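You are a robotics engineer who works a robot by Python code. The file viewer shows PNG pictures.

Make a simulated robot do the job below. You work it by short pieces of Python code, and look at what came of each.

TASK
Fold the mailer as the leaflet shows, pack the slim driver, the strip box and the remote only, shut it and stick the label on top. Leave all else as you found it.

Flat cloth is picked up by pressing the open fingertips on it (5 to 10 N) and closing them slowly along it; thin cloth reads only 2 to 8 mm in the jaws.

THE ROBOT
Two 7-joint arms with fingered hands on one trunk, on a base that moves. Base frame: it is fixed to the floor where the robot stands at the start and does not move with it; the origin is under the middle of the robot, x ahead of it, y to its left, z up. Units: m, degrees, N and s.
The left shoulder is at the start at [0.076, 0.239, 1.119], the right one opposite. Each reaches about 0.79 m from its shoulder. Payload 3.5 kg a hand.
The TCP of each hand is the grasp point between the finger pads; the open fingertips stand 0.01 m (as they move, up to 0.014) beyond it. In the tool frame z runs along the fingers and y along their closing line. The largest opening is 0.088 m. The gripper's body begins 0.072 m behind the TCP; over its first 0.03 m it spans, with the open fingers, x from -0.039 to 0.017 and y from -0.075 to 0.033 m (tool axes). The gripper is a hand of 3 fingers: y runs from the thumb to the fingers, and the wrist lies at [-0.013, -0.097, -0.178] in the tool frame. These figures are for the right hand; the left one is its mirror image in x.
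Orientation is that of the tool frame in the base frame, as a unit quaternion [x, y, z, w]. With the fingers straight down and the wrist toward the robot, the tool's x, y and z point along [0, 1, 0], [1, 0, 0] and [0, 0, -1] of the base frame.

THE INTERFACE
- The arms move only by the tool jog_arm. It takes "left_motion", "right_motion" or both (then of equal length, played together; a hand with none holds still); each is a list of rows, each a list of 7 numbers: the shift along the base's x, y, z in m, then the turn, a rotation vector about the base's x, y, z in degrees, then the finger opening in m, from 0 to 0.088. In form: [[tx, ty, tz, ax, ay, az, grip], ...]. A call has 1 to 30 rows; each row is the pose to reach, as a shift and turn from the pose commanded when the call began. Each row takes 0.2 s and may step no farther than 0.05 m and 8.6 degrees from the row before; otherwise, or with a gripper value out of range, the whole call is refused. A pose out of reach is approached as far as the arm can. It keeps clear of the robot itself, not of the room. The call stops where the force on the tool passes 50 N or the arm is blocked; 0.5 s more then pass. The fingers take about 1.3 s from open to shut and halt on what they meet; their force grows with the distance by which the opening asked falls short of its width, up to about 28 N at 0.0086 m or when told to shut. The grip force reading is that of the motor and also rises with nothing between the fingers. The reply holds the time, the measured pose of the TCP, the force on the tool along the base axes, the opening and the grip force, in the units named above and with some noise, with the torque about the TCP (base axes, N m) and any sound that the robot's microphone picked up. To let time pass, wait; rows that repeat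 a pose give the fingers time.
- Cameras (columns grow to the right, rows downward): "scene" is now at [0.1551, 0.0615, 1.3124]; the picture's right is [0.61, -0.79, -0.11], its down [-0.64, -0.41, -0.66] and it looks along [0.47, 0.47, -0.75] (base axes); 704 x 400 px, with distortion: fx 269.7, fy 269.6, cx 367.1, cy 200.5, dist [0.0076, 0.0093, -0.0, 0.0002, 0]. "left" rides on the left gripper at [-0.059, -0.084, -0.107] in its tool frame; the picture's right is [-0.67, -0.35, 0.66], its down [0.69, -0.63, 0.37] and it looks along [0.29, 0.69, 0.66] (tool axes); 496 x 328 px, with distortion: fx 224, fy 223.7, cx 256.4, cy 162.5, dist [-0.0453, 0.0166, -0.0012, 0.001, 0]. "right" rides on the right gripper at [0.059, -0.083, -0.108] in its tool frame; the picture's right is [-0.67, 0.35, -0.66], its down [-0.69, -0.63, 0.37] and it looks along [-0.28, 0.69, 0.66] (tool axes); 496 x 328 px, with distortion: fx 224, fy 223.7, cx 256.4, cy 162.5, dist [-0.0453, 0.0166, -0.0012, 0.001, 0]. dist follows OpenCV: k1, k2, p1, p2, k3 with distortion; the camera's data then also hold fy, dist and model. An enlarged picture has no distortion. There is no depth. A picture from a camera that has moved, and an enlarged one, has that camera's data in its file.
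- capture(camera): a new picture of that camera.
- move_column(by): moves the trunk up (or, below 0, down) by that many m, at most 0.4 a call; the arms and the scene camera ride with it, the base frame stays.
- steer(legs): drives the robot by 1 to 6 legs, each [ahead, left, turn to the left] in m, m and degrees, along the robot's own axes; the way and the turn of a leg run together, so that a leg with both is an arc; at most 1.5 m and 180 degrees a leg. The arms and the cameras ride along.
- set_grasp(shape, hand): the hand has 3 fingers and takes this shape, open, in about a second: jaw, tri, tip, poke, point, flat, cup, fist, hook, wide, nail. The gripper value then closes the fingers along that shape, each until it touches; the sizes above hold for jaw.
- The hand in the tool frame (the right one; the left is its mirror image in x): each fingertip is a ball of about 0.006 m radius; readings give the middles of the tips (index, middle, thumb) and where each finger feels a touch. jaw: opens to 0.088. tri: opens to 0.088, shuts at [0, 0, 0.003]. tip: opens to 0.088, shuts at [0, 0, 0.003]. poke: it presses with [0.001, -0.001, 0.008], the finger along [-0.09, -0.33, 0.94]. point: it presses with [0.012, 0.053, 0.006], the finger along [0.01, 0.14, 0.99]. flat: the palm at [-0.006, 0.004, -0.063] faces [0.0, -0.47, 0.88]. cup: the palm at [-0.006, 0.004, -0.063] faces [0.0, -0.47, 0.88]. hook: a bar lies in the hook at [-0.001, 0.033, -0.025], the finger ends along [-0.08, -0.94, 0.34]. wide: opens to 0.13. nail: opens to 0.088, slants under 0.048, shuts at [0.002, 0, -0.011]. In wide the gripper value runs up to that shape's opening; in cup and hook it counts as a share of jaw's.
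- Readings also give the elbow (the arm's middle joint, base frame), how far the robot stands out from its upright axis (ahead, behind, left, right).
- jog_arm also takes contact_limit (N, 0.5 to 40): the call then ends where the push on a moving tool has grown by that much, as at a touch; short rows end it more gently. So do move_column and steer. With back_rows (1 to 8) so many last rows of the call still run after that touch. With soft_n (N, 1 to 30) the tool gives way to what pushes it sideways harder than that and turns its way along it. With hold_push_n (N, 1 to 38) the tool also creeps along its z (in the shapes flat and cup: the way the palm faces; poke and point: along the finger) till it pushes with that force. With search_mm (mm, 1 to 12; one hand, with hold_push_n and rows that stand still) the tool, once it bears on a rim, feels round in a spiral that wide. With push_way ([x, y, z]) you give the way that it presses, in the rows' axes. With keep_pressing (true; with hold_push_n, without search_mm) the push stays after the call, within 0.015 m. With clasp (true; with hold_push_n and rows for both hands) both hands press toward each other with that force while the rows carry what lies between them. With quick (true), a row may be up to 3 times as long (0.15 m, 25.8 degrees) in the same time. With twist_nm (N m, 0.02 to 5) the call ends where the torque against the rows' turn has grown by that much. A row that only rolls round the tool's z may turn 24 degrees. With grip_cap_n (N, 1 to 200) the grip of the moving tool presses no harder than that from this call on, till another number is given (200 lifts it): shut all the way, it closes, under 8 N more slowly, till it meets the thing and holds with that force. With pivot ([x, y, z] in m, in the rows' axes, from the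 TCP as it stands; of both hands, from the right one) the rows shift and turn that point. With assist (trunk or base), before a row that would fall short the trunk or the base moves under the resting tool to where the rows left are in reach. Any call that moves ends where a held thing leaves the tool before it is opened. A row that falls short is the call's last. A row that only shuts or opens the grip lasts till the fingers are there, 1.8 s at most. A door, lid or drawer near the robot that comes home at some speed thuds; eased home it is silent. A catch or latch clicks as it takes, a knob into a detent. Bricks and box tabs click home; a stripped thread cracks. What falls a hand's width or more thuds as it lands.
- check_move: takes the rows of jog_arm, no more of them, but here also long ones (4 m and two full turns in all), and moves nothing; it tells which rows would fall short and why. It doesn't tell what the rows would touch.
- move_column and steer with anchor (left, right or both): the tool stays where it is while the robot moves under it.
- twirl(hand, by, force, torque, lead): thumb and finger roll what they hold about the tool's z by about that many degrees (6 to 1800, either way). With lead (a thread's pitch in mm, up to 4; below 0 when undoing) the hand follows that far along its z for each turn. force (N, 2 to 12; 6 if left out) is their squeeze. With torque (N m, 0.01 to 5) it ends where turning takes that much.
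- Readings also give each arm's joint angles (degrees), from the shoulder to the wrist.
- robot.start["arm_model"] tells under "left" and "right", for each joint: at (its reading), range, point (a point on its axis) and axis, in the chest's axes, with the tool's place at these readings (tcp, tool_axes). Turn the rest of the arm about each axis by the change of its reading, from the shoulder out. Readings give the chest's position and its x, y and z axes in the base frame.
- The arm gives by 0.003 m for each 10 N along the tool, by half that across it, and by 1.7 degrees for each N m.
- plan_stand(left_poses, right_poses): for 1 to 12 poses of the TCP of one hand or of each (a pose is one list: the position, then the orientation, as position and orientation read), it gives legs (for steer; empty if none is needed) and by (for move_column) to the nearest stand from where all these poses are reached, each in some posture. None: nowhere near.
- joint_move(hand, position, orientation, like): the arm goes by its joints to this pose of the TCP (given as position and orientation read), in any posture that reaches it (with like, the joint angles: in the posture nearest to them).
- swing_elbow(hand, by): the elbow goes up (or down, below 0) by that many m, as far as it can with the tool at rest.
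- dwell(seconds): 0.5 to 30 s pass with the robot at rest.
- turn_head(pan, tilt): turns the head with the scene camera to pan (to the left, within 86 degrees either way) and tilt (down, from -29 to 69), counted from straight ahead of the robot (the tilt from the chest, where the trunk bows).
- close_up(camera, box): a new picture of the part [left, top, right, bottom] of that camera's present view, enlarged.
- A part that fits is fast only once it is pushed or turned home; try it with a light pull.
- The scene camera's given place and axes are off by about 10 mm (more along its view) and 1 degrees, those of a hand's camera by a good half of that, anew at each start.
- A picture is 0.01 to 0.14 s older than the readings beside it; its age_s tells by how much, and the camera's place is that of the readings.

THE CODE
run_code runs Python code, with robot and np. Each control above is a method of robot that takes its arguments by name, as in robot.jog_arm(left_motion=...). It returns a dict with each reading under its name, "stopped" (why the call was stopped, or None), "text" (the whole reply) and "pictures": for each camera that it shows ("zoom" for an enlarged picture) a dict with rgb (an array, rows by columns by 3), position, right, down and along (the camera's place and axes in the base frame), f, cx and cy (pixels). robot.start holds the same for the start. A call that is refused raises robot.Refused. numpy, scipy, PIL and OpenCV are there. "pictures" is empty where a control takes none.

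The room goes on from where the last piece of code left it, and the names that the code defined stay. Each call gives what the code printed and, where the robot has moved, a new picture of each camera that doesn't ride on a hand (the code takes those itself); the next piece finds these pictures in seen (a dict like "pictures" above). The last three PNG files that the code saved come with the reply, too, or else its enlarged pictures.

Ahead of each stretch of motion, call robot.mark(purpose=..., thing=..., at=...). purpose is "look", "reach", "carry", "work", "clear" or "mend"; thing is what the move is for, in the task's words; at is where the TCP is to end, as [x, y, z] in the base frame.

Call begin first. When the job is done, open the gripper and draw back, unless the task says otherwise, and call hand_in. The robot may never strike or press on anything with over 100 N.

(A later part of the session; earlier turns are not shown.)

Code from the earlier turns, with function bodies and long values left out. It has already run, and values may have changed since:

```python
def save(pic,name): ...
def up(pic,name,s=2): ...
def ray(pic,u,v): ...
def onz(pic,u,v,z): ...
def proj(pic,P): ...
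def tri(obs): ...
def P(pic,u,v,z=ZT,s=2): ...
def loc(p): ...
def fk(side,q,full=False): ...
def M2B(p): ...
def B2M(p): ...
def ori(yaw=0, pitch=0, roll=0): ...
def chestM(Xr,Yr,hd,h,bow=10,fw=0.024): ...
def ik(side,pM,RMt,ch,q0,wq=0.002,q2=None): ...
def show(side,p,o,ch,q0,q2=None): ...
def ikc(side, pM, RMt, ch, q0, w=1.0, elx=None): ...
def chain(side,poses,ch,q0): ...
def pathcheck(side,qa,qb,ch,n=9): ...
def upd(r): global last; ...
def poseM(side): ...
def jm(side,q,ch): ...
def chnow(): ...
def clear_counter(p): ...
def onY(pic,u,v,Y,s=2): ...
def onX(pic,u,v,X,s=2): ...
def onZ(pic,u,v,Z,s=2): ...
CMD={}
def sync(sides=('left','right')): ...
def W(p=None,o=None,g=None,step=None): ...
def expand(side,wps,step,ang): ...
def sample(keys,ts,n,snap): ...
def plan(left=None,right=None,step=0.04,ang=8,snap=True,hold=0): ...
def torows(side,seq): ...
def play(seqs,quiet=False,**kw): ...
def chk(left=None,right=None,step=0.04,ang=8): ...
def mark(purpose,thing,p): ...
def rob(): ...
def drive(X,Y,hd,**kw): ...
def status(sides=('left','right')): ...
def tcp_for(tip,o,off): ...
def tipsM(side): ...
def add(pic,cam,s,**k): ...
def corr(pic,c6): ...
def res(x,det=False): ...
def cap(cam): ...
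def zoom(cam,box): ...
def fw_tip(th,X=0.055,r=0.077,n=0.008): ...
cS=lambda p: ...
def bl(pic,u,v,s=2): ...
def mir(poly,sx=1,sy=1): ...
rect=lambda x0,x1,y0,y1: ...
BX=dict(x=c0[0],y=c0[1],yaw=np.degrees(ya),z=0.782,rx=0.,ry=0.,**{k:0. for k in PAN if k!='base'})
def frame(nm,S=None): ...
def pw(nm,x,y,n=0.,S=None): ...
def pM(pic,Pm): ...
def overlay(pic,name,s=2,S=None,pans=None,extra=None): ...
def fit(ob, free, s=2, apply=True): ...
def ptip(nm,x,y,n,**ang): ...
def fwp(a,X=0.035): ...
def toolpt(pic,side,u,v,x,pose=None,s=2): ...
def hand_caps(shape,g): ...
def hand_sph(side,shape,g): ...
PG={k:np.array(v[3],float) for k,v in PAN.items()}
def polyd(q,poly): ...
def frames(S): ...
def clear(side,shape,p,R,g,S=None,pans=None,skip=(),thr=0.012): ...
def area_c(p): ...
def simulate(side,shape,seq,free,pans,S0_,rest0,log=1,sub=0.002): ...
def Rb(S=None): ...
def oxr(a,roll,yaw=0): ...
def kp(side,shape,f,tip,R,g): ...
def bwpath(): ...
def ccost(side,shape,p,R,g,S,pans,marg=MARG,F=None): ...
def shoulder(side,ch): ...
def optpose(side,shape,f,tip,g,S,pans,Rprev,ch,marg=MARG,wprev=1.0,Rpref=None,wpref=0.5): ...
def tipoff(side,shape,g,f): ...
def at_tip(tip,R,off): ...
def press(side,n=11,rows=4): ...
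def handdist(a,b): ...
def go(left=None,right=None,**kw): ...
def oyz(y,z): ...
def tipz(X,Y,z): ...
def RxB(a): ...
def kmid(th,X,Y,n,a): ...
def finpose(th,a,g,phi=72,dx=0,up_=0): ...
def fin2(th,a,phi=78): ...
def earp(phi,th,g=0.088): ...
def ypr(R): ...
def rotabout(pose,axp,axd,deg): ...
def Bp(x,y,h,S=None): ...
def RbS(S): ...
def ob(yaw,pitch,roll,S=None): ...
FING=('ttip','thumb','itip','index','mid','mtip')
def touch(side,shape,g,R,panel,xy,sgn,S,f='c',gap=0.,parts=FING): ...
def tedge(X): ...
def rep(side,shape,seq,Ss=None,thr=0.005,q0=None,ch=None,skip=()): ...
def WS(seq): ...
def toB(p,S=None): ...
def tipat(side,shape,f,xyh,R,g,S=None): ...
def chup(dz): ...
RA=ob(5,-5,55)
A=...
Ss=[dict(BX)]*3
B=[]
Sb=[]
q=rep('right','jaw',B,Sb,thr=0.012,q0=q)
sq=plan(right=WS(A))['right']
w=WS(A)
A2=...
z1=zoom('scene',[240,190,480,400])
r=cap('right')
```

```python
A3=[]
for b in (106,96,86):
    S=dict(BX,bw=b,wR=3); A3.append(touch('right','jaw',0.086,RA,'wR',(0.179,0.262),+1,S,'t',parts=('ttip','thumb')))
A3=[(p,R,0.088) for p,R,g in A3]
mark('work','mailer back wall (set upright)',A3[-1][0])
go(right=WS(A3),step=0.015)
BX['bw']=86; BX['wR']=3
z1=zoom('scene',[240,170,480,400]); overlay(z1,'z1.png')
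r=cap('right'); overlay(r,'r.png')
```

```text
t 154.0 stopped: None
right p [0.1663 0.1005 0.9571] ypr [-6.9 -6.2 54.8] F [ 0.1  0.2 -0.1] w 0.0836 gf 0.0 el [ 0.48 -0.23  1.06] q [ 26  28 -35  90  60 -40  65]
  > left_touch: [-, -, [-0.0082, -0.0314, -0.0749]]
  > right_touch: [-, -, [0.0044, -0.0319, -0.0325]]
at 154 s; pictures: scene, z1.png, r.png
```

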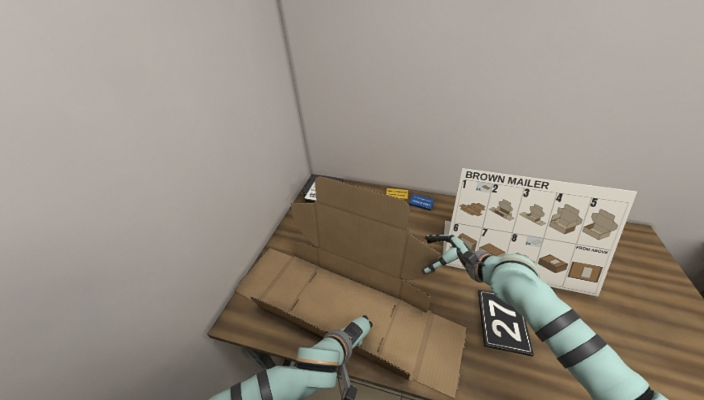

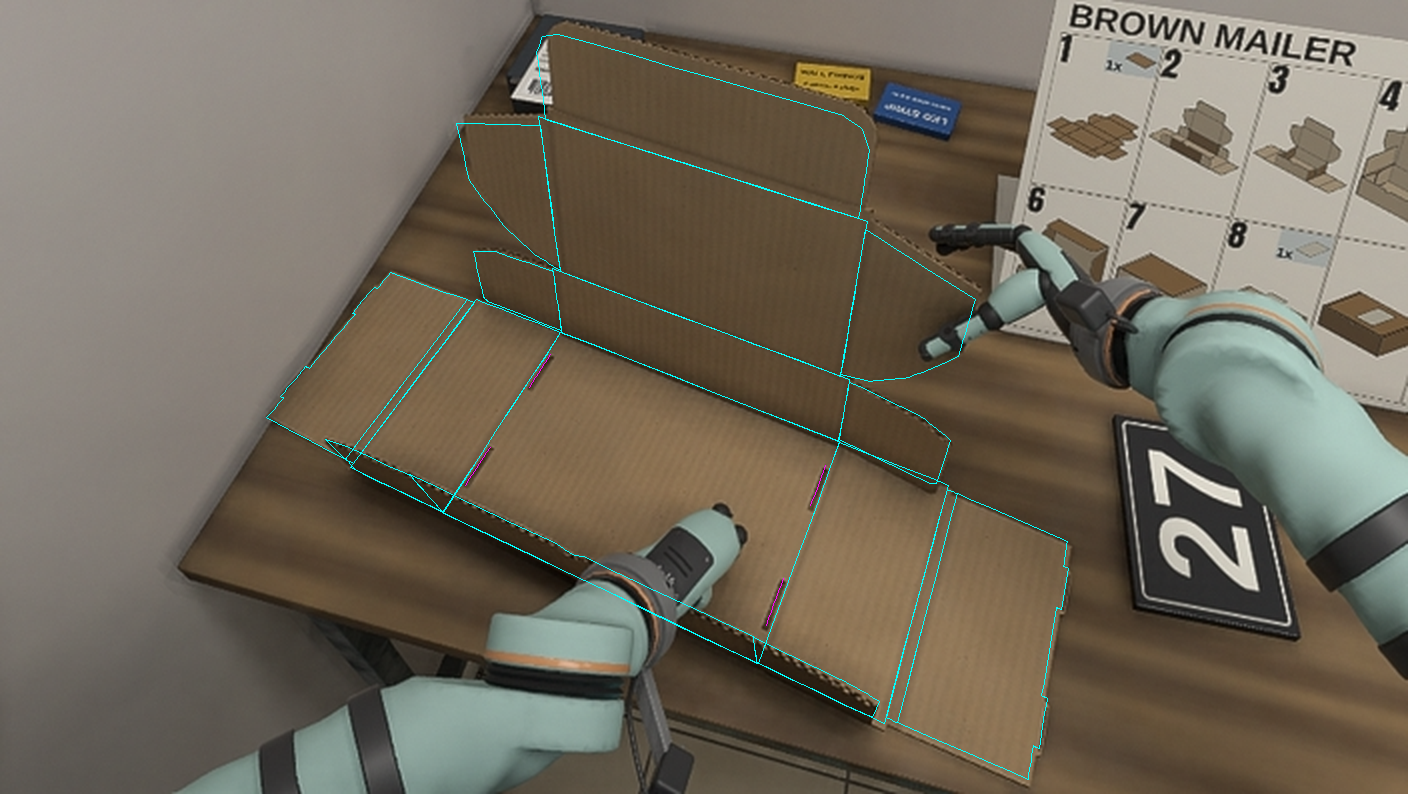

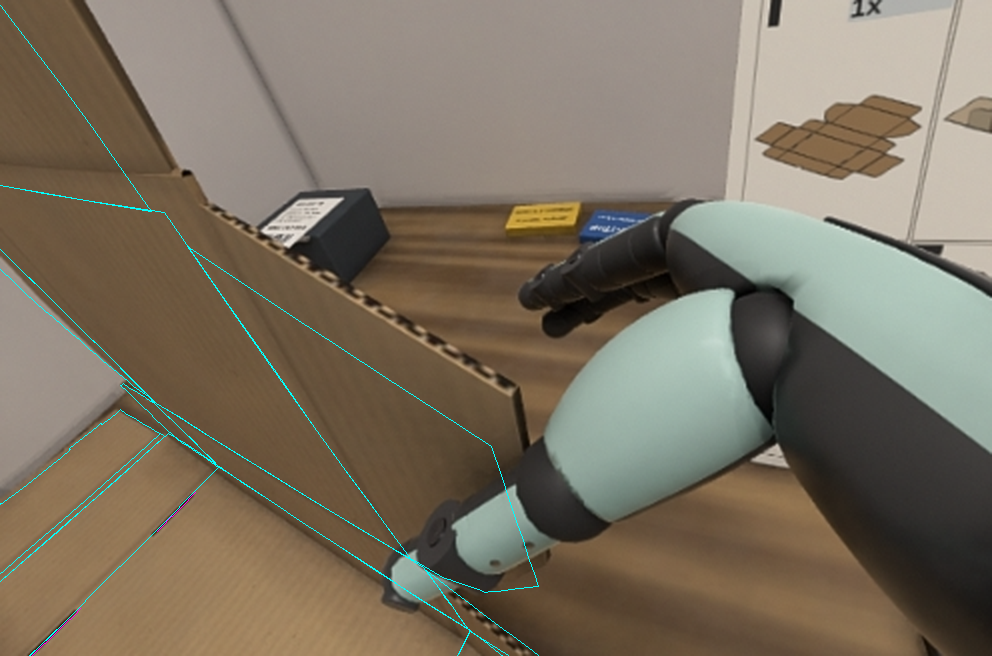

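```python
BX['bw']=84.5; BX['wR']=4; BX['eBR']=7
B=[];Sb=[]
for e,b,o,g in [(7,85,(0,-8,42),0.07),(28,86,(0,-8,42),0.06),(50,87,(5,-8,42),0.04),(75,88,(12,-5,42),0.02),(100,88,(22,0,42),0.0),(118,88,(30,3,40),0),(134,88,(38,8,38),0)]:
    S=dict(BX,bw=b,eBR=e); B.append(touch('right','jaw',g,ob(*o),'eBR',(0.19,0.128),-1,S,'f',parts=('itip','index','mid','mtip'))); Sb.append(S)
preB=(B[0][0]+Rb()@np.array([0,0.012,0.002]),B[0][1],0.08)
wr_=[W(poseM('right')[0]+Rb()@np.array([0.008,-0.022,-0.02]),None,0.088),W(*preB)]
pl0=poseM('left')[0]; Rh=ob(-18,3,5); ph=Bp(-0.005,0.008,0.0115)
wl_=[W(pl0+[0,0.002,0.008],None,0),W(ph+[0,0,0.007],Rh,0),W(ph,Rh,0)]
sq=plan(left=wl_,right=wr_,step=0.025)
rep('right','jaw',sq['right'],thr=0.012); rep('left','jaw',sq['left'],thr=0.01,skip=('itip','ttip','mtip'))
```

```text
0 [0.168 0.089 0.947] g0.088 [ 25  29 -38  90  58 -36  65]  el [ 0.49 -0.24  1.06] 
1 [0.17  0.077 0.937] g0.088 [ 23  29 -38  91  57 -35  65]  el [ 0.49 -0.25  1.05] 
2 [0.171 0.068 0.916] g0.086 [ 21  28 -39  91  53 -36  67]  el [ 0.49 -0.26  1.05] 
3 [0.172 0.059 0.895] g0.085 [ 20  27 -40  90  48 -36  69]  el [ 0.48 -0.26  1.04] 
4 [0.173 0.049 0.874] g0.083 [ 19  26 -41  89  44 -37  71]  el [ 0.48 -0.27  1.04] 
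5 [0.174 0.04  0.853] g0.082 [ 18  25 -42  88  40 -37  73]  el [ 0.48 -0.28  1.03] 
6 [0.175 0.031 0.832] g0.080 [ 17  24 -43  86  35 -37  75]  el [ 0.47 -0.28  1.03] 
0 [ 0.035 -0.052  0.8  ] g0.000 [  5  29 -53 101  -9 -50  58]  el [-0.23 -0.35  1.02] thumb/fw:-0.6 wrist/fw:4.8 palm/fw:5.3
1 [ 0.022 -0.04   0.8  ] g0.000 [  7  30 -51 100  -1 -49  53]  el [-0.24 -0.34  1.03] wrist/fw:1.5
2 [ 0.008 -0.027  0.8  ] g0.000 [  8  30 -48  99   7 -49  47]  el [-0.24 -0.34  1.03] wrist/fw:3.1
3 [-0.005 -0.014  0.8  ] g0.000 [  9  31 -46  97  14 -49  41]  el [-0.24 -0.33  1.03] wrist/fw:9.3
4 [-0.019 -0.001  0.8  ] g0.000 [ 11  31 -43  95  22 -50  35]  el [-0.25 -0.32  1.04] 
5 [-0.032  0.012  0.8  ] g0.000 [ 13  31 -41  93  29 -51  30]  el [-0.25 -0.31  1.04] 
6 [-0.032  0.012  0.794] g0.000 [ 13  31 -41  91  28 -49  30]  el [-0.25 -0.31  1.04]
at 154 s; pictures: none, as the robot has not moved
```

```python
wl_[0]=W(pl0+[0.001,0.008,0.008],None,0)
mark('reach','mailer back right ear',preB[0])
go(left=wl_,right=wr_,step=0.025)
press('left',20,4)
z1=zoom('scene',[240,170,480,400]); overlay(z1,'z1.png')
r=cap('right'); overlay(r,'r.png')
```

```text
t 156.5 stopped: None
left p [-0.0303  0.0136  0.7903] ypr [-28.7   4.7   5.8] F [1.5 2.3 9.8] w 0.0 gf 27.9 el [-0.26 -0.29  1.06] q [ 16  36 -50  92  22 -46  41]
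right p [0.1756 0.0319 0.8328] ypr [-11.1  -8.5  42.1] F [ 0.2  0.  -0.1] w 0.0794 gf 0.0 el [ 0.46 -0.3   1.02] q [ 13  21 -36  87  39 -41  67]
  > left_touch: [-, [0.0071, 0.0036, 0.0031], -]
t 157.4 stopped: None
left p [-0.031   0.0136  0.791 ] ypr [-28.6   4.6   5.9] F [-0.7  1.3 19.5] w 0.0 gf 27.7 el [-0.26 -0.29  1.05] q [ 17  35 -50  92  22 -45  41]
  > left_touch: [[-0.0073, -0.0029, 0.0023], [0.0056, 0.0031, 0.0029], -]
at 157 s; pictures: scene, z1.png, r.png
```

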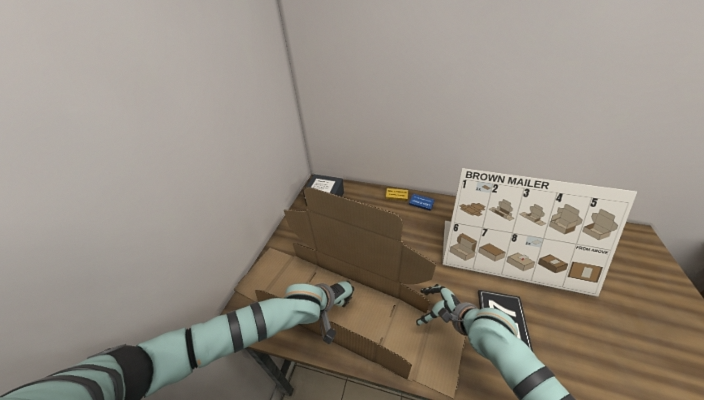

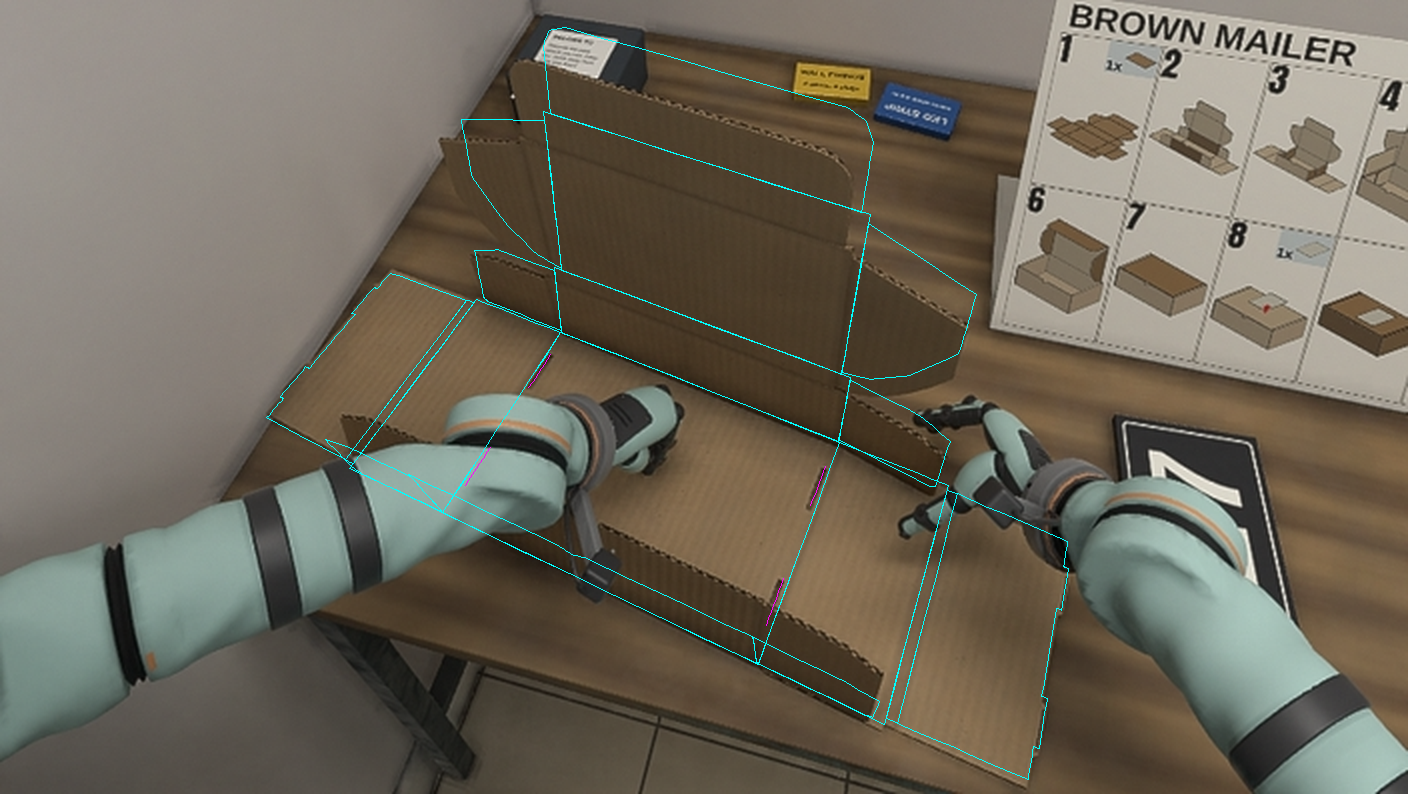

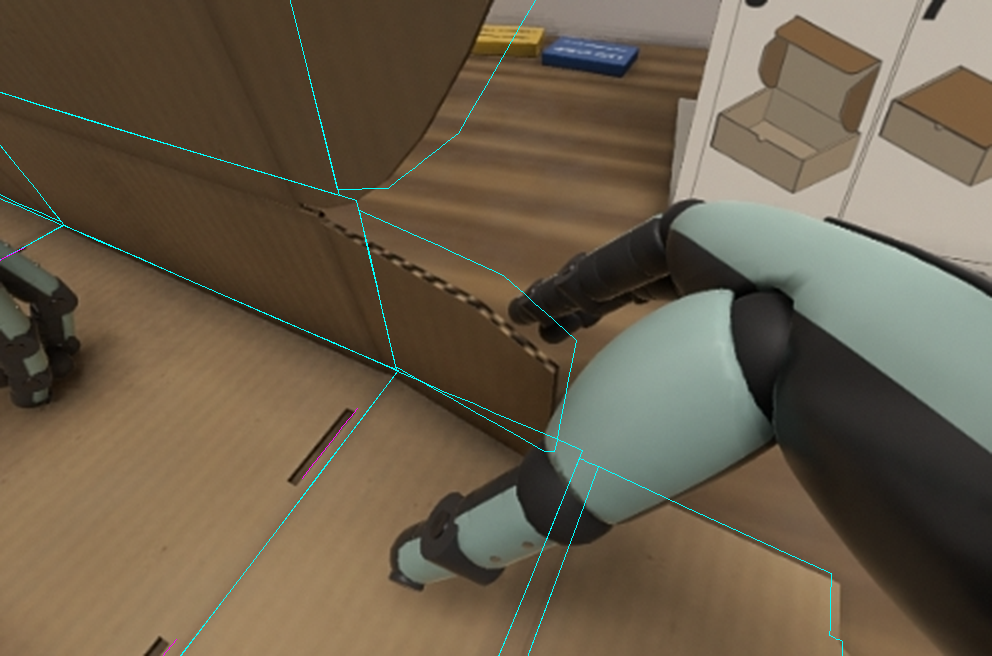

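```python
T=0.0015
ob_=[(z1,'iL',(-0.313,0.0805,T),(390,271)),(z1,'iL',(-0.313,-0.0805,T),(267,418)),(z1,'iR',(0.313,0.0805,T),(1069,544)),(z1,'iR',(0.313,-0.0805,T),(1029,784)),
(z1,'wL',(-0.2,0.309),(441,140)),(z1,'wR',(0.2,0.309),(965,328)),(z1,'lid',(0.1227,0.343),(853,244)),(z1,'eBR',(0.212,0.157),(944,453)),(r,'eBR',(0.212,0.157),(555,370)),(r,'bw',(0.13,0.174),(320,211)),
(z1,'eFR',(0.212,-0.157),(881,675)),(z1,'eFL',(-0.212,-0.157),(343,418)),(r,'base',(0.127,0.0635,T),(350,412)),(r,'base',(0.127,0.029,T),(293,483))]
fit(ob_,['x','y','yaw','bw','fw','wR','eBR','lid'])
overlay(z1,'z1.png'); overlay(r,'r.png')
```

```text
{'x': -0.0304, 'y': 0.0018, 'yaw': -11.064, 'bw': 91.5722, 'fw': 98.444, 'wR': 5.025, 'eBR': 6.5789, 'lid': -1.5083} res mm [-0.7  0.7 -2.5 -1.7 -2.5  0.4 -3.4 -0.2  0.1 -1.2  0.1  0.   1.2  1.6
  0.9  1.1  1.2 -0.1  2.6  3.5  2.  -1.  -2.7  0.2  1.  -0.2  1.2 -0.2]
at 157 s; pictures: z1.png, r.png
```

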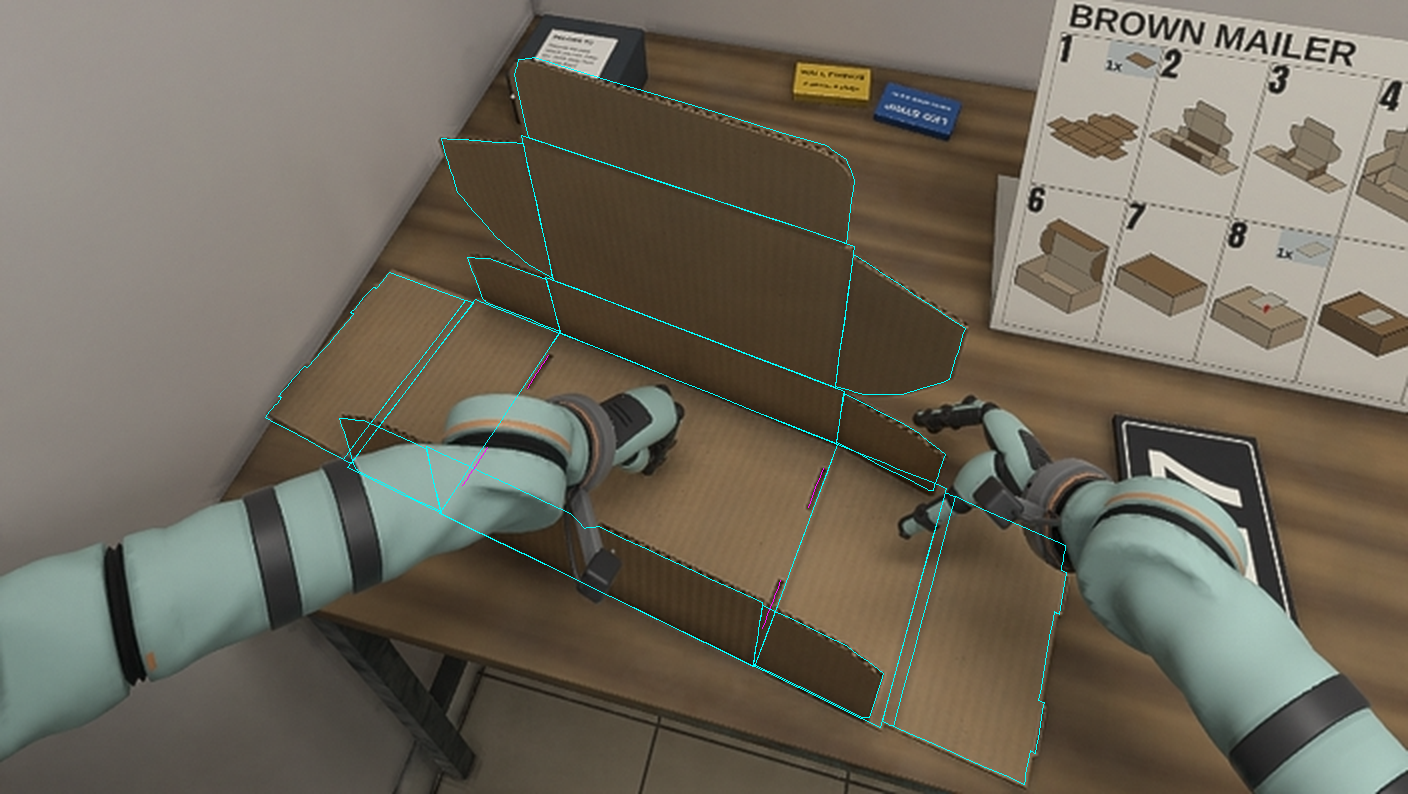

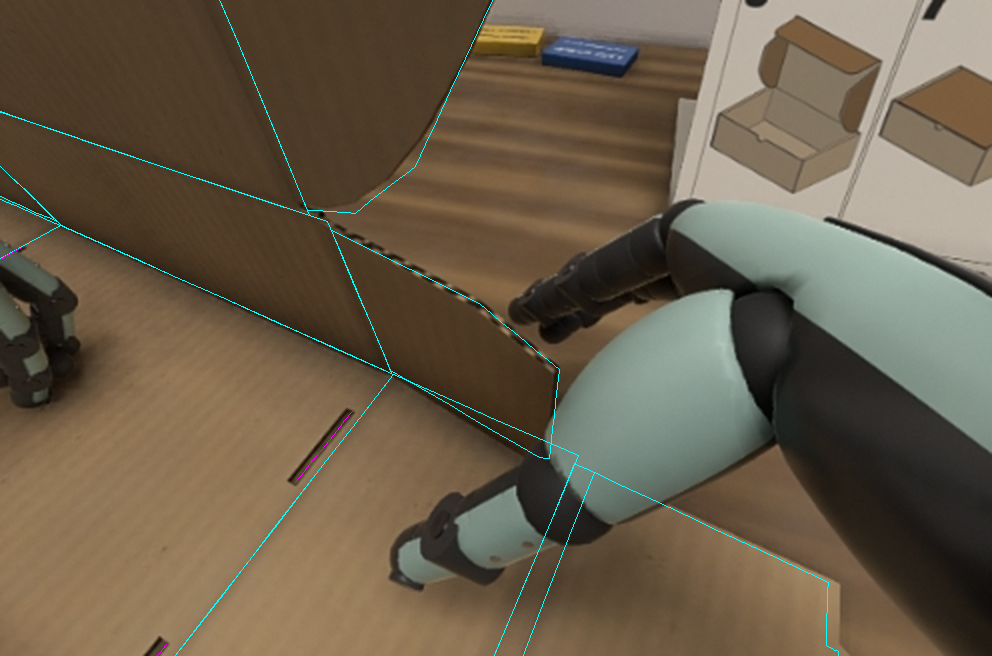

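```python
B=[];Sb=[]
for e,b,o,g in [(7,92,(0,-8,42),0.06),(28,92,(0,-8,42),0.045),(50,92,(5,-8,42),0.03),(75,92,(12,-5,42),0.01),(100,92,(22,0,42),0.0),(118,91,(30,3,40),0),(133,90,(38,8,38),0)]:
    S=dict(BX,bw=b,eBR=e); B.append(touch('right','jaw',g,ob(*o),'eBR',(0.19,0.117),-1,S,'f',parts=('itip','index','mid','mtip'))); Sb.append(S)
rep('right','jaw',B,Sb,thr=0.01)
pl_,Rl_=poseM('left')[:2]; print(handdist(('jaw',pl_,Rl_,0),('jaw',)+B[-1]))
mark('work','mailer back right ear',B[-1][0])
go(right=WS(B),step=0.011,ang=6,hold=1)
BX['eBR']=133; BX['bw']=90
z1=zoom('scene',[330,250,480,370]); overlay(z1,'z1.png')
l=cap('left'); overlay(l,'l.png')
r=cap('right'); overlay(r,'r.png')
```

```text
0 [0.17  0.016 0.818] g0.060 [ 15  23 -44  86  31 -35  77]  el [ 0.47 -0.29  1.03] itip/eBR:0.0 mtip/eBR:0.9 index/eBR:9.3
1 [0.165 0.005 0.817] g0.045 [ 13  23 -44  87  29 -36  78]  el [ 0.46 -0.3   1.02] itip/eBR:0.0 mtip/eBR:4.6
2 [ 0.154 -0.005  0.816] g0.030 [ 15  24 -47  86  34 -34  73]  el [ 0.47 -0.29  1.03] itip/eBR:0.0 mtip/eBR:8.3 ttip/eBR:8.8
3 [ 0.132 -0.007  0.814] g0.010 [ 19  24 -52  84  35 -30  69]  el [ 0.46 -0.28  1.03] itip/eBR:0.0 ttip/eBR:3.7 index/eBR:7.8
4 [ 0.105 -0.004  0.813] g0.000 [ 24  22 -58  78  39 -23  62]  el [ 0.45 -0.25  1.04] mid/eBR:9.5 itip/eBR:0.2 mtip/eBR:9.1 ttip/eBR:9.6 index/eBR:0.0
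5 [ 0.096 -0.004  0.813] g0.000 [ 28  23 -61  76  46 -21  52]  el [ 0.45 -0.23  1.05] mid/eBR:6.6 itip/eBR:6.6 index/eBR:0.0
6 [ 0.085 -0.001  0.814] g0.000 [ 31  22 -65  73  52 -16  41]  el [ 0.44 -0.22  1.06] mid/eBR:2.0 index/eBR:0.0
(np.float64(0.077), 'index', 'index')
t 161.1 stopped: None
right p [0.0845 0.     0.8162] ypr [26.5  7.8 38. ] F [ 1.1 -0.9 -0.5] w 0.0063 gf 22.0 el [ 0.45 -0.23  1.05] q [ 29  22 -62  75  52 -18  40]
  > left_touch: [[-0.0052, -0.0033, 0.001], [0.0061, 0.0029, 0.0031], -]
  > right_touch: [-, [-0.0075, 0.0377, -0.0229], -]
at 161 s; pictures: scene, z1.png, l.png, r.png
```

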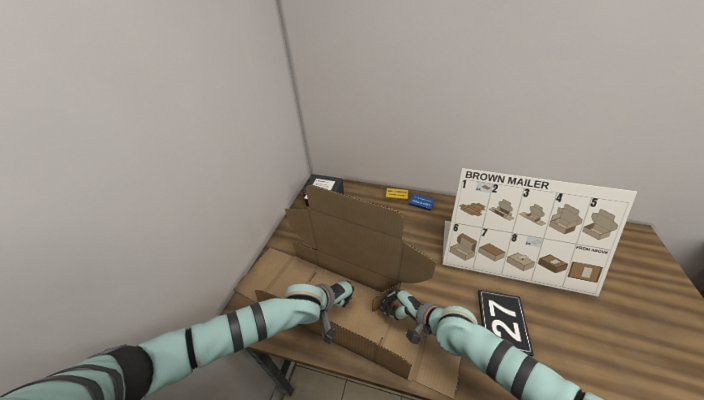

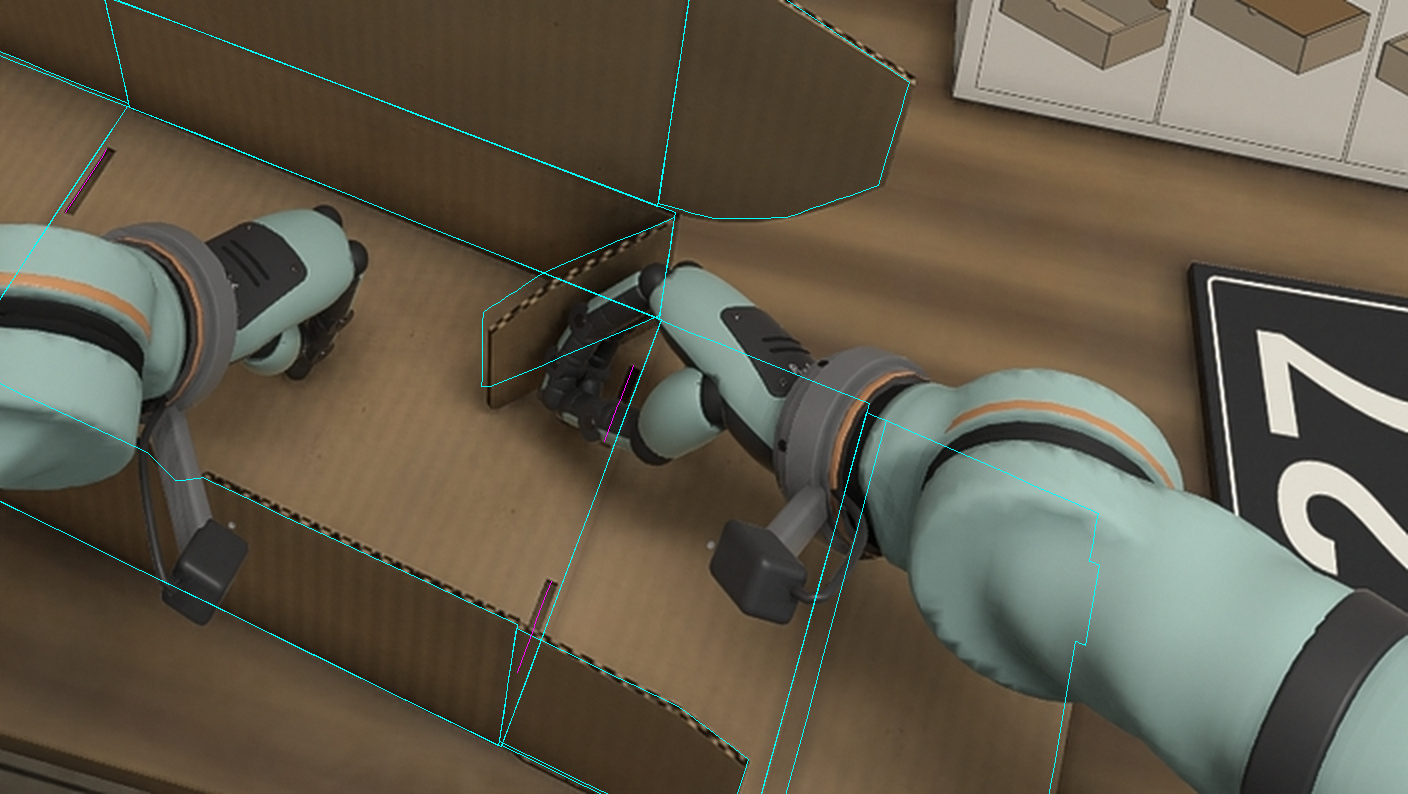

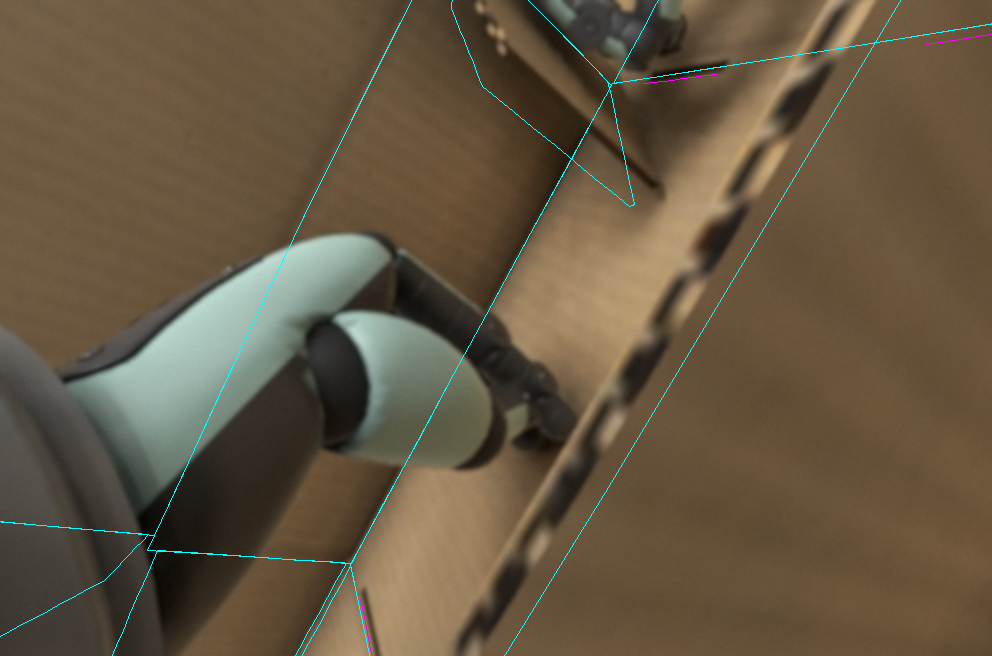

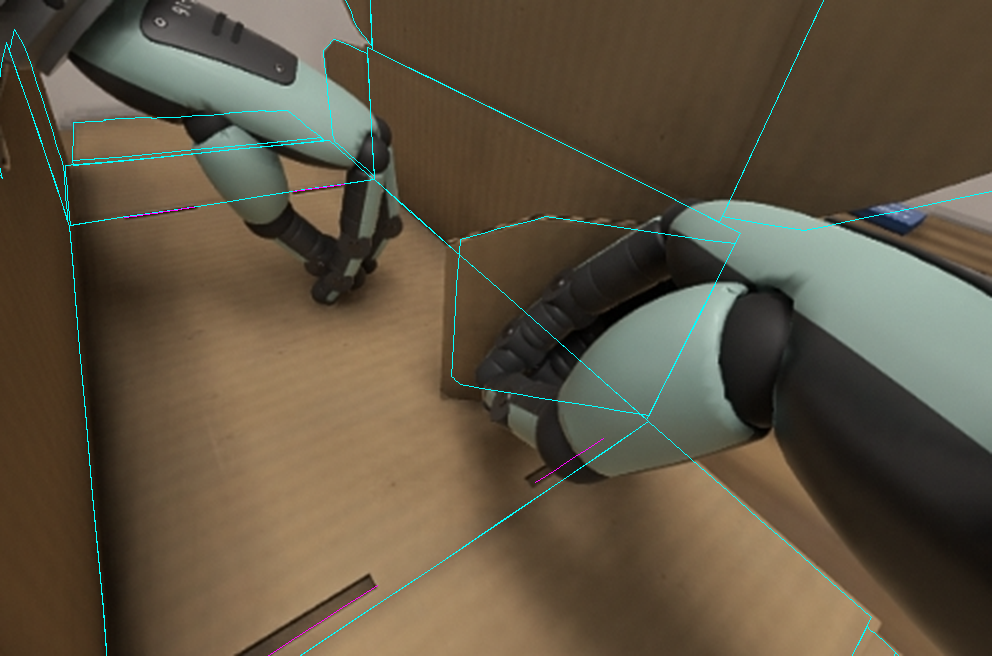

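```python
nE=frames(dict(BX,eBR=130))['eBR'][0][:,2]
pB2=CMD['right'][0]+nE*0.005
C=[];Sc=[]
for e,f_,o in [(0,98,(66,36,6)),(22,95,(66,36,6)),(48,93,(68,36,4)),(75,92,(72,38,2)),(100,92,(76,38,0)),(119,91,(78,38,0)),(136,90,(80,38,0))]:
    S=dict(BX,bw=91,eBR=89,fw=f_,eFR=e); C.append(touch('right','jaw',0.0,ob(*o),'eFR',(0.191,-0.117),-1,S,'c')); Sc.append(S)
S0=dict(BX,bw=91,eBR=89)
TR=[(Bp(0.155,0.012,0.045),ob(42,12,32),0),(Bp(0.20,-0.035,0.085),ob(55,26,18),0),(Bp(0.222,-0.085,0.092),ob(64,34,8),0),(Bp(0.212,-0.112,0.06),C[0][1],0),(C[0][0]+Rb()@np.array([0.002,-0.009,0.002]),C[0][1],0)]
sq=plan(right=WS(TR),step=0.02)['right']
q=rep('right','jaw',sq,[S0]*len(sq),thr=0.012)
print(); q=rep('right','jaw',C,Sc,thr=0.008,q0=q)
print(handdist(('jaw',pl_,Rl_,0),('jaw',)+C[-1]))
```

```text
0 [ 0.098 -0.005  0.82 ] g0.000 [ 28  24 -62  78  48 -19  42]  el [ 0.46 -0.23  1.05] mid/eBR:-8.5 itip/eBR:4.0 thumb/eBR:4.9 mtip/eBR:-5.6 ttip/eBR:-7.5 index/eBR:-8.1 palm/eBR:12.0
1 [ 0.111 -0.011  0.823] g0.000 [ 25  26 -59  82  47 -21  40]  el [ 0.47 -0.24  1.05] mid/eBR:3.2 itip/eBR:-5.8 mtip/eBR:3.2 ttip/eBR:3.9 index/eBR:-6.4
2 [ 0.124 -0.016  0.827] g0.000 [ 22  27 -57  85  46 -23  37]  el [ 0.48 -0.26  1.04] itip/eBR:7.8 index/eBR:7.2
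3 [ 0.133 -0.03   0.837] g0.000 [ 18  29 -54  91  42 -23  34]  el [ 0.49 -0.28  1.04] 
4 [ 0.142 -0.044  0.847] g0.000 [ 13  30 -51  96  40 -24  29]  el [ 0.5  -0.3   1.04] 
5 [ 0.15  -0.057  0.857] g0.000 [  9  31 -49 101  39 -23  23]  el [ 0.51 -0.33  1.03] 
6 [ 0.159 -0.071  0.867] g0.000 [  5  33 -47 105  39 -22  16]  el [ 0.51 -0.35  1.03] 
7 [ 0.163 -0.089  0.869] g0.000 [  2  34 -47 107  41 -18   7]  el [ 0.52 -0.36  1.04] 
8 [ 0.167 -0.106  0.872] g0.000 [  0  36 -48 109  43 -14  -2]  el [ 0.53 -0.38  1.04] itip/eFR:11.8 ttip/eFR:9.6
9 [ 0.171 -0.124  0.874] g0.000 [ -2  39 -50 111  44  -9 -10]  el [ 0.54 -0.39  1.05] 
10 [ 0.166 -0.132  0.863] g0.000 [ -1  39 -53 109  38  -5  -7]  el [ 0.54 -0.38  1.05] mtip/eFR:6.7
11 [ 0.161 -0.141  0.853] g0.000 [ -1  38 -55 107  28  -2  -1]  el [ 0.54 -0.38  1.05] mid/eFR:11.8 mtip/eFR:7.1
12 [ 0.156 -0.149  0.842] g0.000 [ -2  37 -56 104  -1   1  24]  el [ 0.53 -0.39  1.04] 
13 [ 0.148 -0.148  0.83 ] g0.000 [ -1  35 -57 101  11   3  10]  el [ 0.52 -0.39  1.04] mid/eFR:11.4
14 [ 0.139 -0.147  0.817] g0.000 [  0  33 -59  97  23   5  -2]  el [ 0.51 -0.38  1.03] mid/eFR:9.8 mtip/eFR:11.2

0 [ 0.139 -0.138  0.815] g0.000 [  1  32 -58  96  14   5   7]  el [ 0.51 -0.37  1.03] mid/eFR:0.0 mtip/eFR:1.6
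1 [ 0.146 -0.118  0.812] g0.000 [  3  32 -57  93  -7   6  30]  el [ 0.51 -0.36  1.03] mid/eFR:0.0 mtip/eFR:2.8
2 [ 0.142 -0.089  0.811] g0.000 [  8  31 -58  89 -18   8  41]  el [ 0.5  -0.33  1.03] mid/eFR:0.0 itip/eFR:7.9 mtip/eFR:2.7 index/eFR:5.5
3 [ 0.123 -0.063  0.811] g0.000 [ 14  27 -59  81 -22  14  41]  el [ 0.48 -0.3   1.03] mid/eFR:0.8 itip/eFR:1.7 mtip/eFR:2.5 index/eFR:0.0
4 [ 0.101 -0.05   0.81 ] g0.000 [ 19  25 -62  76 -24  16  42]  el [ 0.47 -0.28  1.03] mid/eFR:6.5 itip/eFR:2.0 index/eFR:0.0
5 [ 0.081 -0.048  0.812] g0.000 [ 22  23 -64  74 -22  17  42]  el [ 0.45 -0.26  1.03] itip/eFR:1.9 index/eFR:0.0
6 [ 0.062 -0.052  0.813] g0.000 [ 24  21 -66  72 -22  17  41]  el [ 0.44 -0.25  1.04] itip/eFR:1.5 index/eFR:0.0
(np.float64(0.069), 'cam', 'index')
at 161 s; pictures: none, as the robot has not moved
```

```python
C=[];Sc=[]
for e,f_,o in [(0,98,(72,14,-8)),(22,95,(72,14,-8)),(48,93,(72,15,-5)),(75,92,(72,16,0)),(100,92,(72,17,5)),(119,91,(72,17,8)),(137,90,(72,17,10))]:
    S=dict(BX,bw=91,eBR=89,fw=f_,eFR=e); C.append(touch('right','jaw',0.0,ob(*o),'eFR',(0.191 if e<40 else 0.196,-0.117),-1,S,'c')); Sc.append(S)
TR=[(Bp(0.155,0.012,0.045),ob(45,8,30),0),(Bp(0.20,-0.035,0.085),ob(58,12,12),0),(Bp(0.225,-0.085,0.092),ob(70,14,-4),0),(Bp(0.214,-0.114,0.06),C[0][1],0),(C[0][0]+Rb()@np.array([0.002,-0.009,0.002]),C[0][1],0)]
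sq=plan(right=WS(TR),step=0.025)['right']
q=rep('right','jaw',sq,[S0]*len(sq),thr=0.012)
print(); q=rep('right','jaw',C,Sc,thr=0.008,q0=q)
print(handdist(('jaw',pl_,Rl_,0),('jaw',)+C[-1]))
for k,S in zip(C,Sc):
    Pn,Rn,Nn=hand_sph('right','jaw',0); Pw=Pn@k[1].T+k[0]; F=frames(S)['eFR']; qq=(Pw-F[1])@F[0]; d=polyd(qq,PG['eFR'])-Rn; print(qq[d.argmin()].round(3))
```

```text
0 [ 0.104 -0.008  0.822] g0.000 [ 28  25 -61  79  54 -23  36]  el [ 0.46 -0.23  1.05] mid/eBR:-4.7 itip/eBR:-2.6 thumb/eBR:11.9 mtip/eBR:-4.1 ttip/eBR:-2.7 index/eBR:-7.8
1 [ 0.124 -0.016  0.827] g0.000 [ 26  27 -57  84  58 -29  29]  el [ 0.48 -0.24  1.05] itip/eBR:5.8 index/eBR:3.2
2 [ 0.133 -0.03   0.837] g0.000 [ 22  29 -54  90  53 -34  29]  el [ 0.49 -0.26  1.05] 
3 [ 0.142 -0.044  0.847] g0.000 [ 18  30 -52  97  50 -39  27]  el [ 0.49 -0.28  1.04] 
4 [ 0.15  -0.057  0.857] g0.000 [ 15  30 -49 102  48 -43  24]  el [ 0.5  -0.3   1.04] 
5 [ 0.159 -0.071  0.867] g0.000 [ 11  31 -47 108  46 -48  21]  el [ 0.5  -0.31  1.04] 
6 [ 0.164 -0.089  0.869] g0.000 [  8  31 -46 112  43 -49  16]  el [ 0.51 -0.33  1.03] 
7 [ 0.169 -0.107  0.872] g0.000 [  4  32 -46 116  40 -50  10]  el [ 0.51 -0.35  1.03] itip/eFR:10.1
8 [ 0.174 -0.125  0.874] g0.000 [  0  32 -46 119  37 -50   4]  el [ 0.52 -0.38  1.03] 
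9 [ 0.166 -0.138  0.858] g0.000 [  0  33 -51 118  30 -46   6]  el [ 0.52 -0.38  1.03] mtip/eFR:6.3
10 [ 0.158 -0.151  0.842] g0.000 [  0  33 -55 116  22 -42   9]  el [ 0.51 -0.38  1.03] 
11 [ 0.149 -0.148  0.83 ] g0.000 [  2  31 -57 112  19 -40  11]  el [ 0.51 -0.37  1.03] 
12 [ 0.139 -0.144  0.817] g0.000 [  4  30 -60 108  16 -38  14]  el [ 0.5  -0.36  1.03] mid/eFR:9.6 mtip/eFR:9.7

0 [ 0.139 -0.135  0.815] g0.000 [  5  30 -59 107  18 -38  13]  el [ 0.5  -0.35  1.03] mid/eFR:0.0 mtip/eFR:0.3
1 [ 0.146 -0.121  0.813] g0.000 [  6  30 -58 105  22 -36   9]  el [ 0.5  -0.34  1.03] mid/eFR:0.0 mtip/eFR:4.4
2 [ 0.153 -0.095  0.812] g0.000 [  9  30 -55 101  34 -34   0]  el [ 0.5  -0.33  1.03] mid/eFR:0.0 index/eFR:6.4
3 [ 0.138 -0.065  0.812] g0.000 [ 16  28 -56  94  46 -31  -4]  el [ 0.49 -0.29  1.04] mid/eFR:0.8 index/eFR:0.0
4 [ 0.112 -0.045  0.811] g0.000 [ 24  26 -61  86  55 -26  -5]  el [ 0.47 -0.25  1.04] mid/eFR:7.9 index/eFR:0.0 mid/eBR:-5.8 mtip/eBR:3.6
5 [ 0.084 -0.041  0.813] g0.000 [ 28  23 -64  82  57 -24  -2]  el [ 0.45 -0.23  1.05] itip/eFR:5.2 index/eFR:0.0
6 [ 0.057 -0.048  0.814] g0.000 [ 31  20 -68  80  53 -23   5]  el [ 0.43 -0.22  1.05] itip/eFR:1.1 index/eFR:0.0
(np.float64(0.055), 'palm', 'mid')
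[ 0.181 -0.135 -0.008]
[ 0.175 -0.154 -0.009]
[ 0.192 -0.154 -0.009]
[ 0.19  -0.153 -0.009]
[ 0.202 -0.154 -0.009]
[ 0.21  -0.154 -0.009]
[ 0.215 -0.154 -0.008]
at 161 s; pictures: none, as the robot has not moved
```

```python
def cpt(side,shape,k,panel,S,parts=FING):
    Pn,Rn,Nn=hand_sph(side,shape,k[2]); m=np.isin(Nn,parts); Pw=Pn[m]@k[1].T+k[0]; F=frames(S)[panel]; qq=(Pw-F[1])@F[0]; d=polyd(qq,PG[panel])-Rn[m]
    w=np.exp(-(d-d.min())/0.001); return (qq*w[:,None]).sum(0)/w.sum()
def touchx(side,shape,g,R,panel,xy,sgn,S,f='c',ax=0,**kw):
    t=list(xy)
    for _ in range(4):
        k=touch(side,shape,g,R,panel,t,sgn,S,f,**kw); c=cpt(side,shape,k,panel,S,kw.get('parts',FING)); t[ax]+=xy[ax]-c[ax]
    return touch(side,shape,g,R,panel,t,sgn,S,f,**kw)
C=[];Sc=[]
for e,f_,o in [(0,98,(72,16,-20)),(22,95,(72,18,-20)),(48,93,(72,21,-14)),(75,92,(72,23,-6)),(100,92,(72,23,2)),(119,91,(72,22,6)),(137,90,(72,20,10))]:
    S=dict(BX,bw=91,eBR=89,fw=f_,eFR=e); C.append(touchx('right','jaw',0.0,ob(*o),'eFR',(0.186,-0.117),-1,S,'c')); Sc.append(S)
TR=[(Bp(0.158,0.010,0.045),ob(45,8,30),0),(Bp(0.20,-0.035,0.085),ob(58,12,8),0),(Bp(0.228,-0.085,0.092),ob(70,15,-12),0),(Bp(0.216,-0.114,0.06),C[0][1],0),(C[0][0]+Rb()@np.array([0.002,-0.009,0.002]),C[0][1],0)]
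sq=plan(right=WS(TR),step=0.025)['right']
q=rep('right','jaw',sq,[S0]*len(sq),thr=0.012)
print(); q=rep('right','jaw',C,Sc,thr=0.008,q0=q)
print(handdist(('jaw',pl_,Rl_,0),('jaw',)+C[-1]))
for k,S in zip(C,Sc): print(cpt('right','jaw',k,'eFR',S).round(3))
```

```text
0 [ 0.106 -0.009  0.822] g0.000 [ 28  25 -61  80  54 -23  36]  el [ 0.46 -0.23  1.05] mid/eBR:-3.2 itip/eBR:-4.1 mtip/eBR:-2.6 ttip/eBR:-1.2 index/eBR:-8.5
1 [ 0.127 -0.019  0.827] g0.000 [ 25  27 -57  85  58 -29  29]  el [ 0.48 -0.25  1.05] itip/eBR:8.8 index/eBR:6.2
2 [ 0.135 -0.032  0.837] g0.000 [ 21  29 -54  91  51 -35  30]  el [ 0.49 -0.26  1.05] 
3 [ 0.143 -0.045  0.847] g0.000 [ 18  29 -52  98  47 -40  29]  el [ 0.49 -0.28  1.04] 
4 [ 0.151 -0.058  0.857] g0.000 [ 14  30 -50 104  43 -45  27]  el [ 0.5  -0.3   1.04] 
5 [ 0.159 -0.071  0.867] g0.000 [ 11  31 -48 109  40 -49  24]  el [ 0.5  -0.32  1.03] 
6 [ 0.165 -0.089  0.869] g0.000 [  7  31 -48 113  35 -49  18]  el [ 0.51 -0.34  1.03] 
7 [ 0.171 -0.107  0.872] g0.000 [  2  32 -48 117  30 -49  11]  el [ 0.51 -0.36  1.03] itip/eFR:10.6
8 [ 0.177 -0.125  0.874] g0.000 [ -2  33 -49 121  25 -47   5]  el [ 0.52 -0.39  1.03] 
9 [ 0.168 -0.138  0.858] g0.000 [ -2  33 -54 119  13 -43  10]  el [ 0.52 -0.39  1.03] mtip/eFR:8.3
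10 [ 0.16  -0.152  0.842] g0.000 [ -1  33 -60 116  -1 -39  16]  el [ 0.51 -0.39  1.03] 
11 [ 0.149 -0.147  0.829] g0.000 [  1  31 -62 112  -4 -38  19]  el [ 0.51 -0.38  1.03] 
12 [ 0.138 -0.143  0.817] g0.000 [  3  29 -63 108  -7 -37  22]  el [ 0.5  -0.37  1.02] mtip/eFR:9.5

0 [ 0.138 -0.134  0.815] g0.000 [  4  29 -63 107  -5 -36  21]  el [ 0.49 -0.36  1.02] mid/eFR:2.8 mtip/eFR:0.0
1 [ 0.15  -0.113  0.812] g0.000 [  4  30 -60 104  -2 -30  16]  el [ 0.5  -0.36  1.03] mid/eFR:0.0 mtip/eFR:0.6
2 [ 0.148 -0.091  0.811] g0.000 [  7  30 -57 100  14 -23   4]  el [ 0.5  -0.34  1.03] mid/eFR:0.0 mtip/eFR:5.4 index/eFR:6.2
3 [ 0.132 -0.067  0.811] g0.000 [ 13  28 -57  93  36 -19  -8]  el [ 0.49 -0.31  1.03] mid/eFR:0.9 itip/eFR:7.6 index/eFR:0.0
4 [ 0.109 -0.057  0.811] g0.000 [ 20  27 -61  88  48 -17  -9]  el [ 0.48 -0.27  1.04] mid/eFR:7.5 itip/eFR:6.7 index/eFR:0.0
5 [ 0.089 -0.06   0.813] g0.000 [ 22  25 -63  86  49 -18  -4]  el [ 0.46 -0.26  1.04] itip/eFR:4.4 index/eFR:0.0
6 [ 0.069 -0.066  0.814] g0.000 [ 25  23 -65  84  51 -21   2]  el [ 0.45 -0.25  1.04] itip/eFR:1.0 index/eFR:0.0
(np.float64(0.068), 'cam', 'index')
[ 0.186 -0.125 -0.008]
[ 0.186 -0.141 -0.009]
[ 0.186 -0.155 -0.009]
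[ 0.186 -0.155 -0.009]
[ 0.186 -0.155 -0.009]
[ 0.186 -0.154 -0.009]
[ 0.186 -0.143 -0.009]
at 161 s; pictures: none, as the robot has not moved
```

```python
go(right=[W(pB2,None,0)],step=0.005)
mark('reach','mailer front right ear',TR[-1][0])
go(right=WS(TR),step=0.022)
BX['eBR']=88; BX['bw']=91
z1=zoom('scene',[330,250,480,400]); overlay(z1,'z1.png')
l=cap('left'); overlay(l,'l.png')
r=cap('right'); overlay(r,'r.png')
```

```text
t 161.8 stopped: None
right p [0.0827 0.0019 0.8168] ypr [26.5  7.8 38. ] F [ 1.2 -0.7  0.8] w 0.0018 gf 27.3 el [ 0.44 -0.22  1.05] q [ 30  21 -62  74  52 -18  40]
  > left_touch: [[-0.0057, -0.0029, 0.0014], [0.0066, 0.0025, 0.0031], -]
  > right_touch: [-, [-0.01, 0.0355, -0.0236], -]
t 165.8 stopped: None
right p [ 0.1387 -0.1434  0.817 ] ypr [ 60.8  15.6 -20. ] F [-0.7  0.2 -0.6] w 0.0001 gf 28.3 el [ 0.5  -0.35  1.03] q [  5  31 -66 109  -9 -39  28]
  > left_touch: [[-0.0065, -0.0039, 0.0007], [0.0058, 0.0021, 0.0022], -]
at 166 s; pictures: scene, z1.png, l.png, r.png
```

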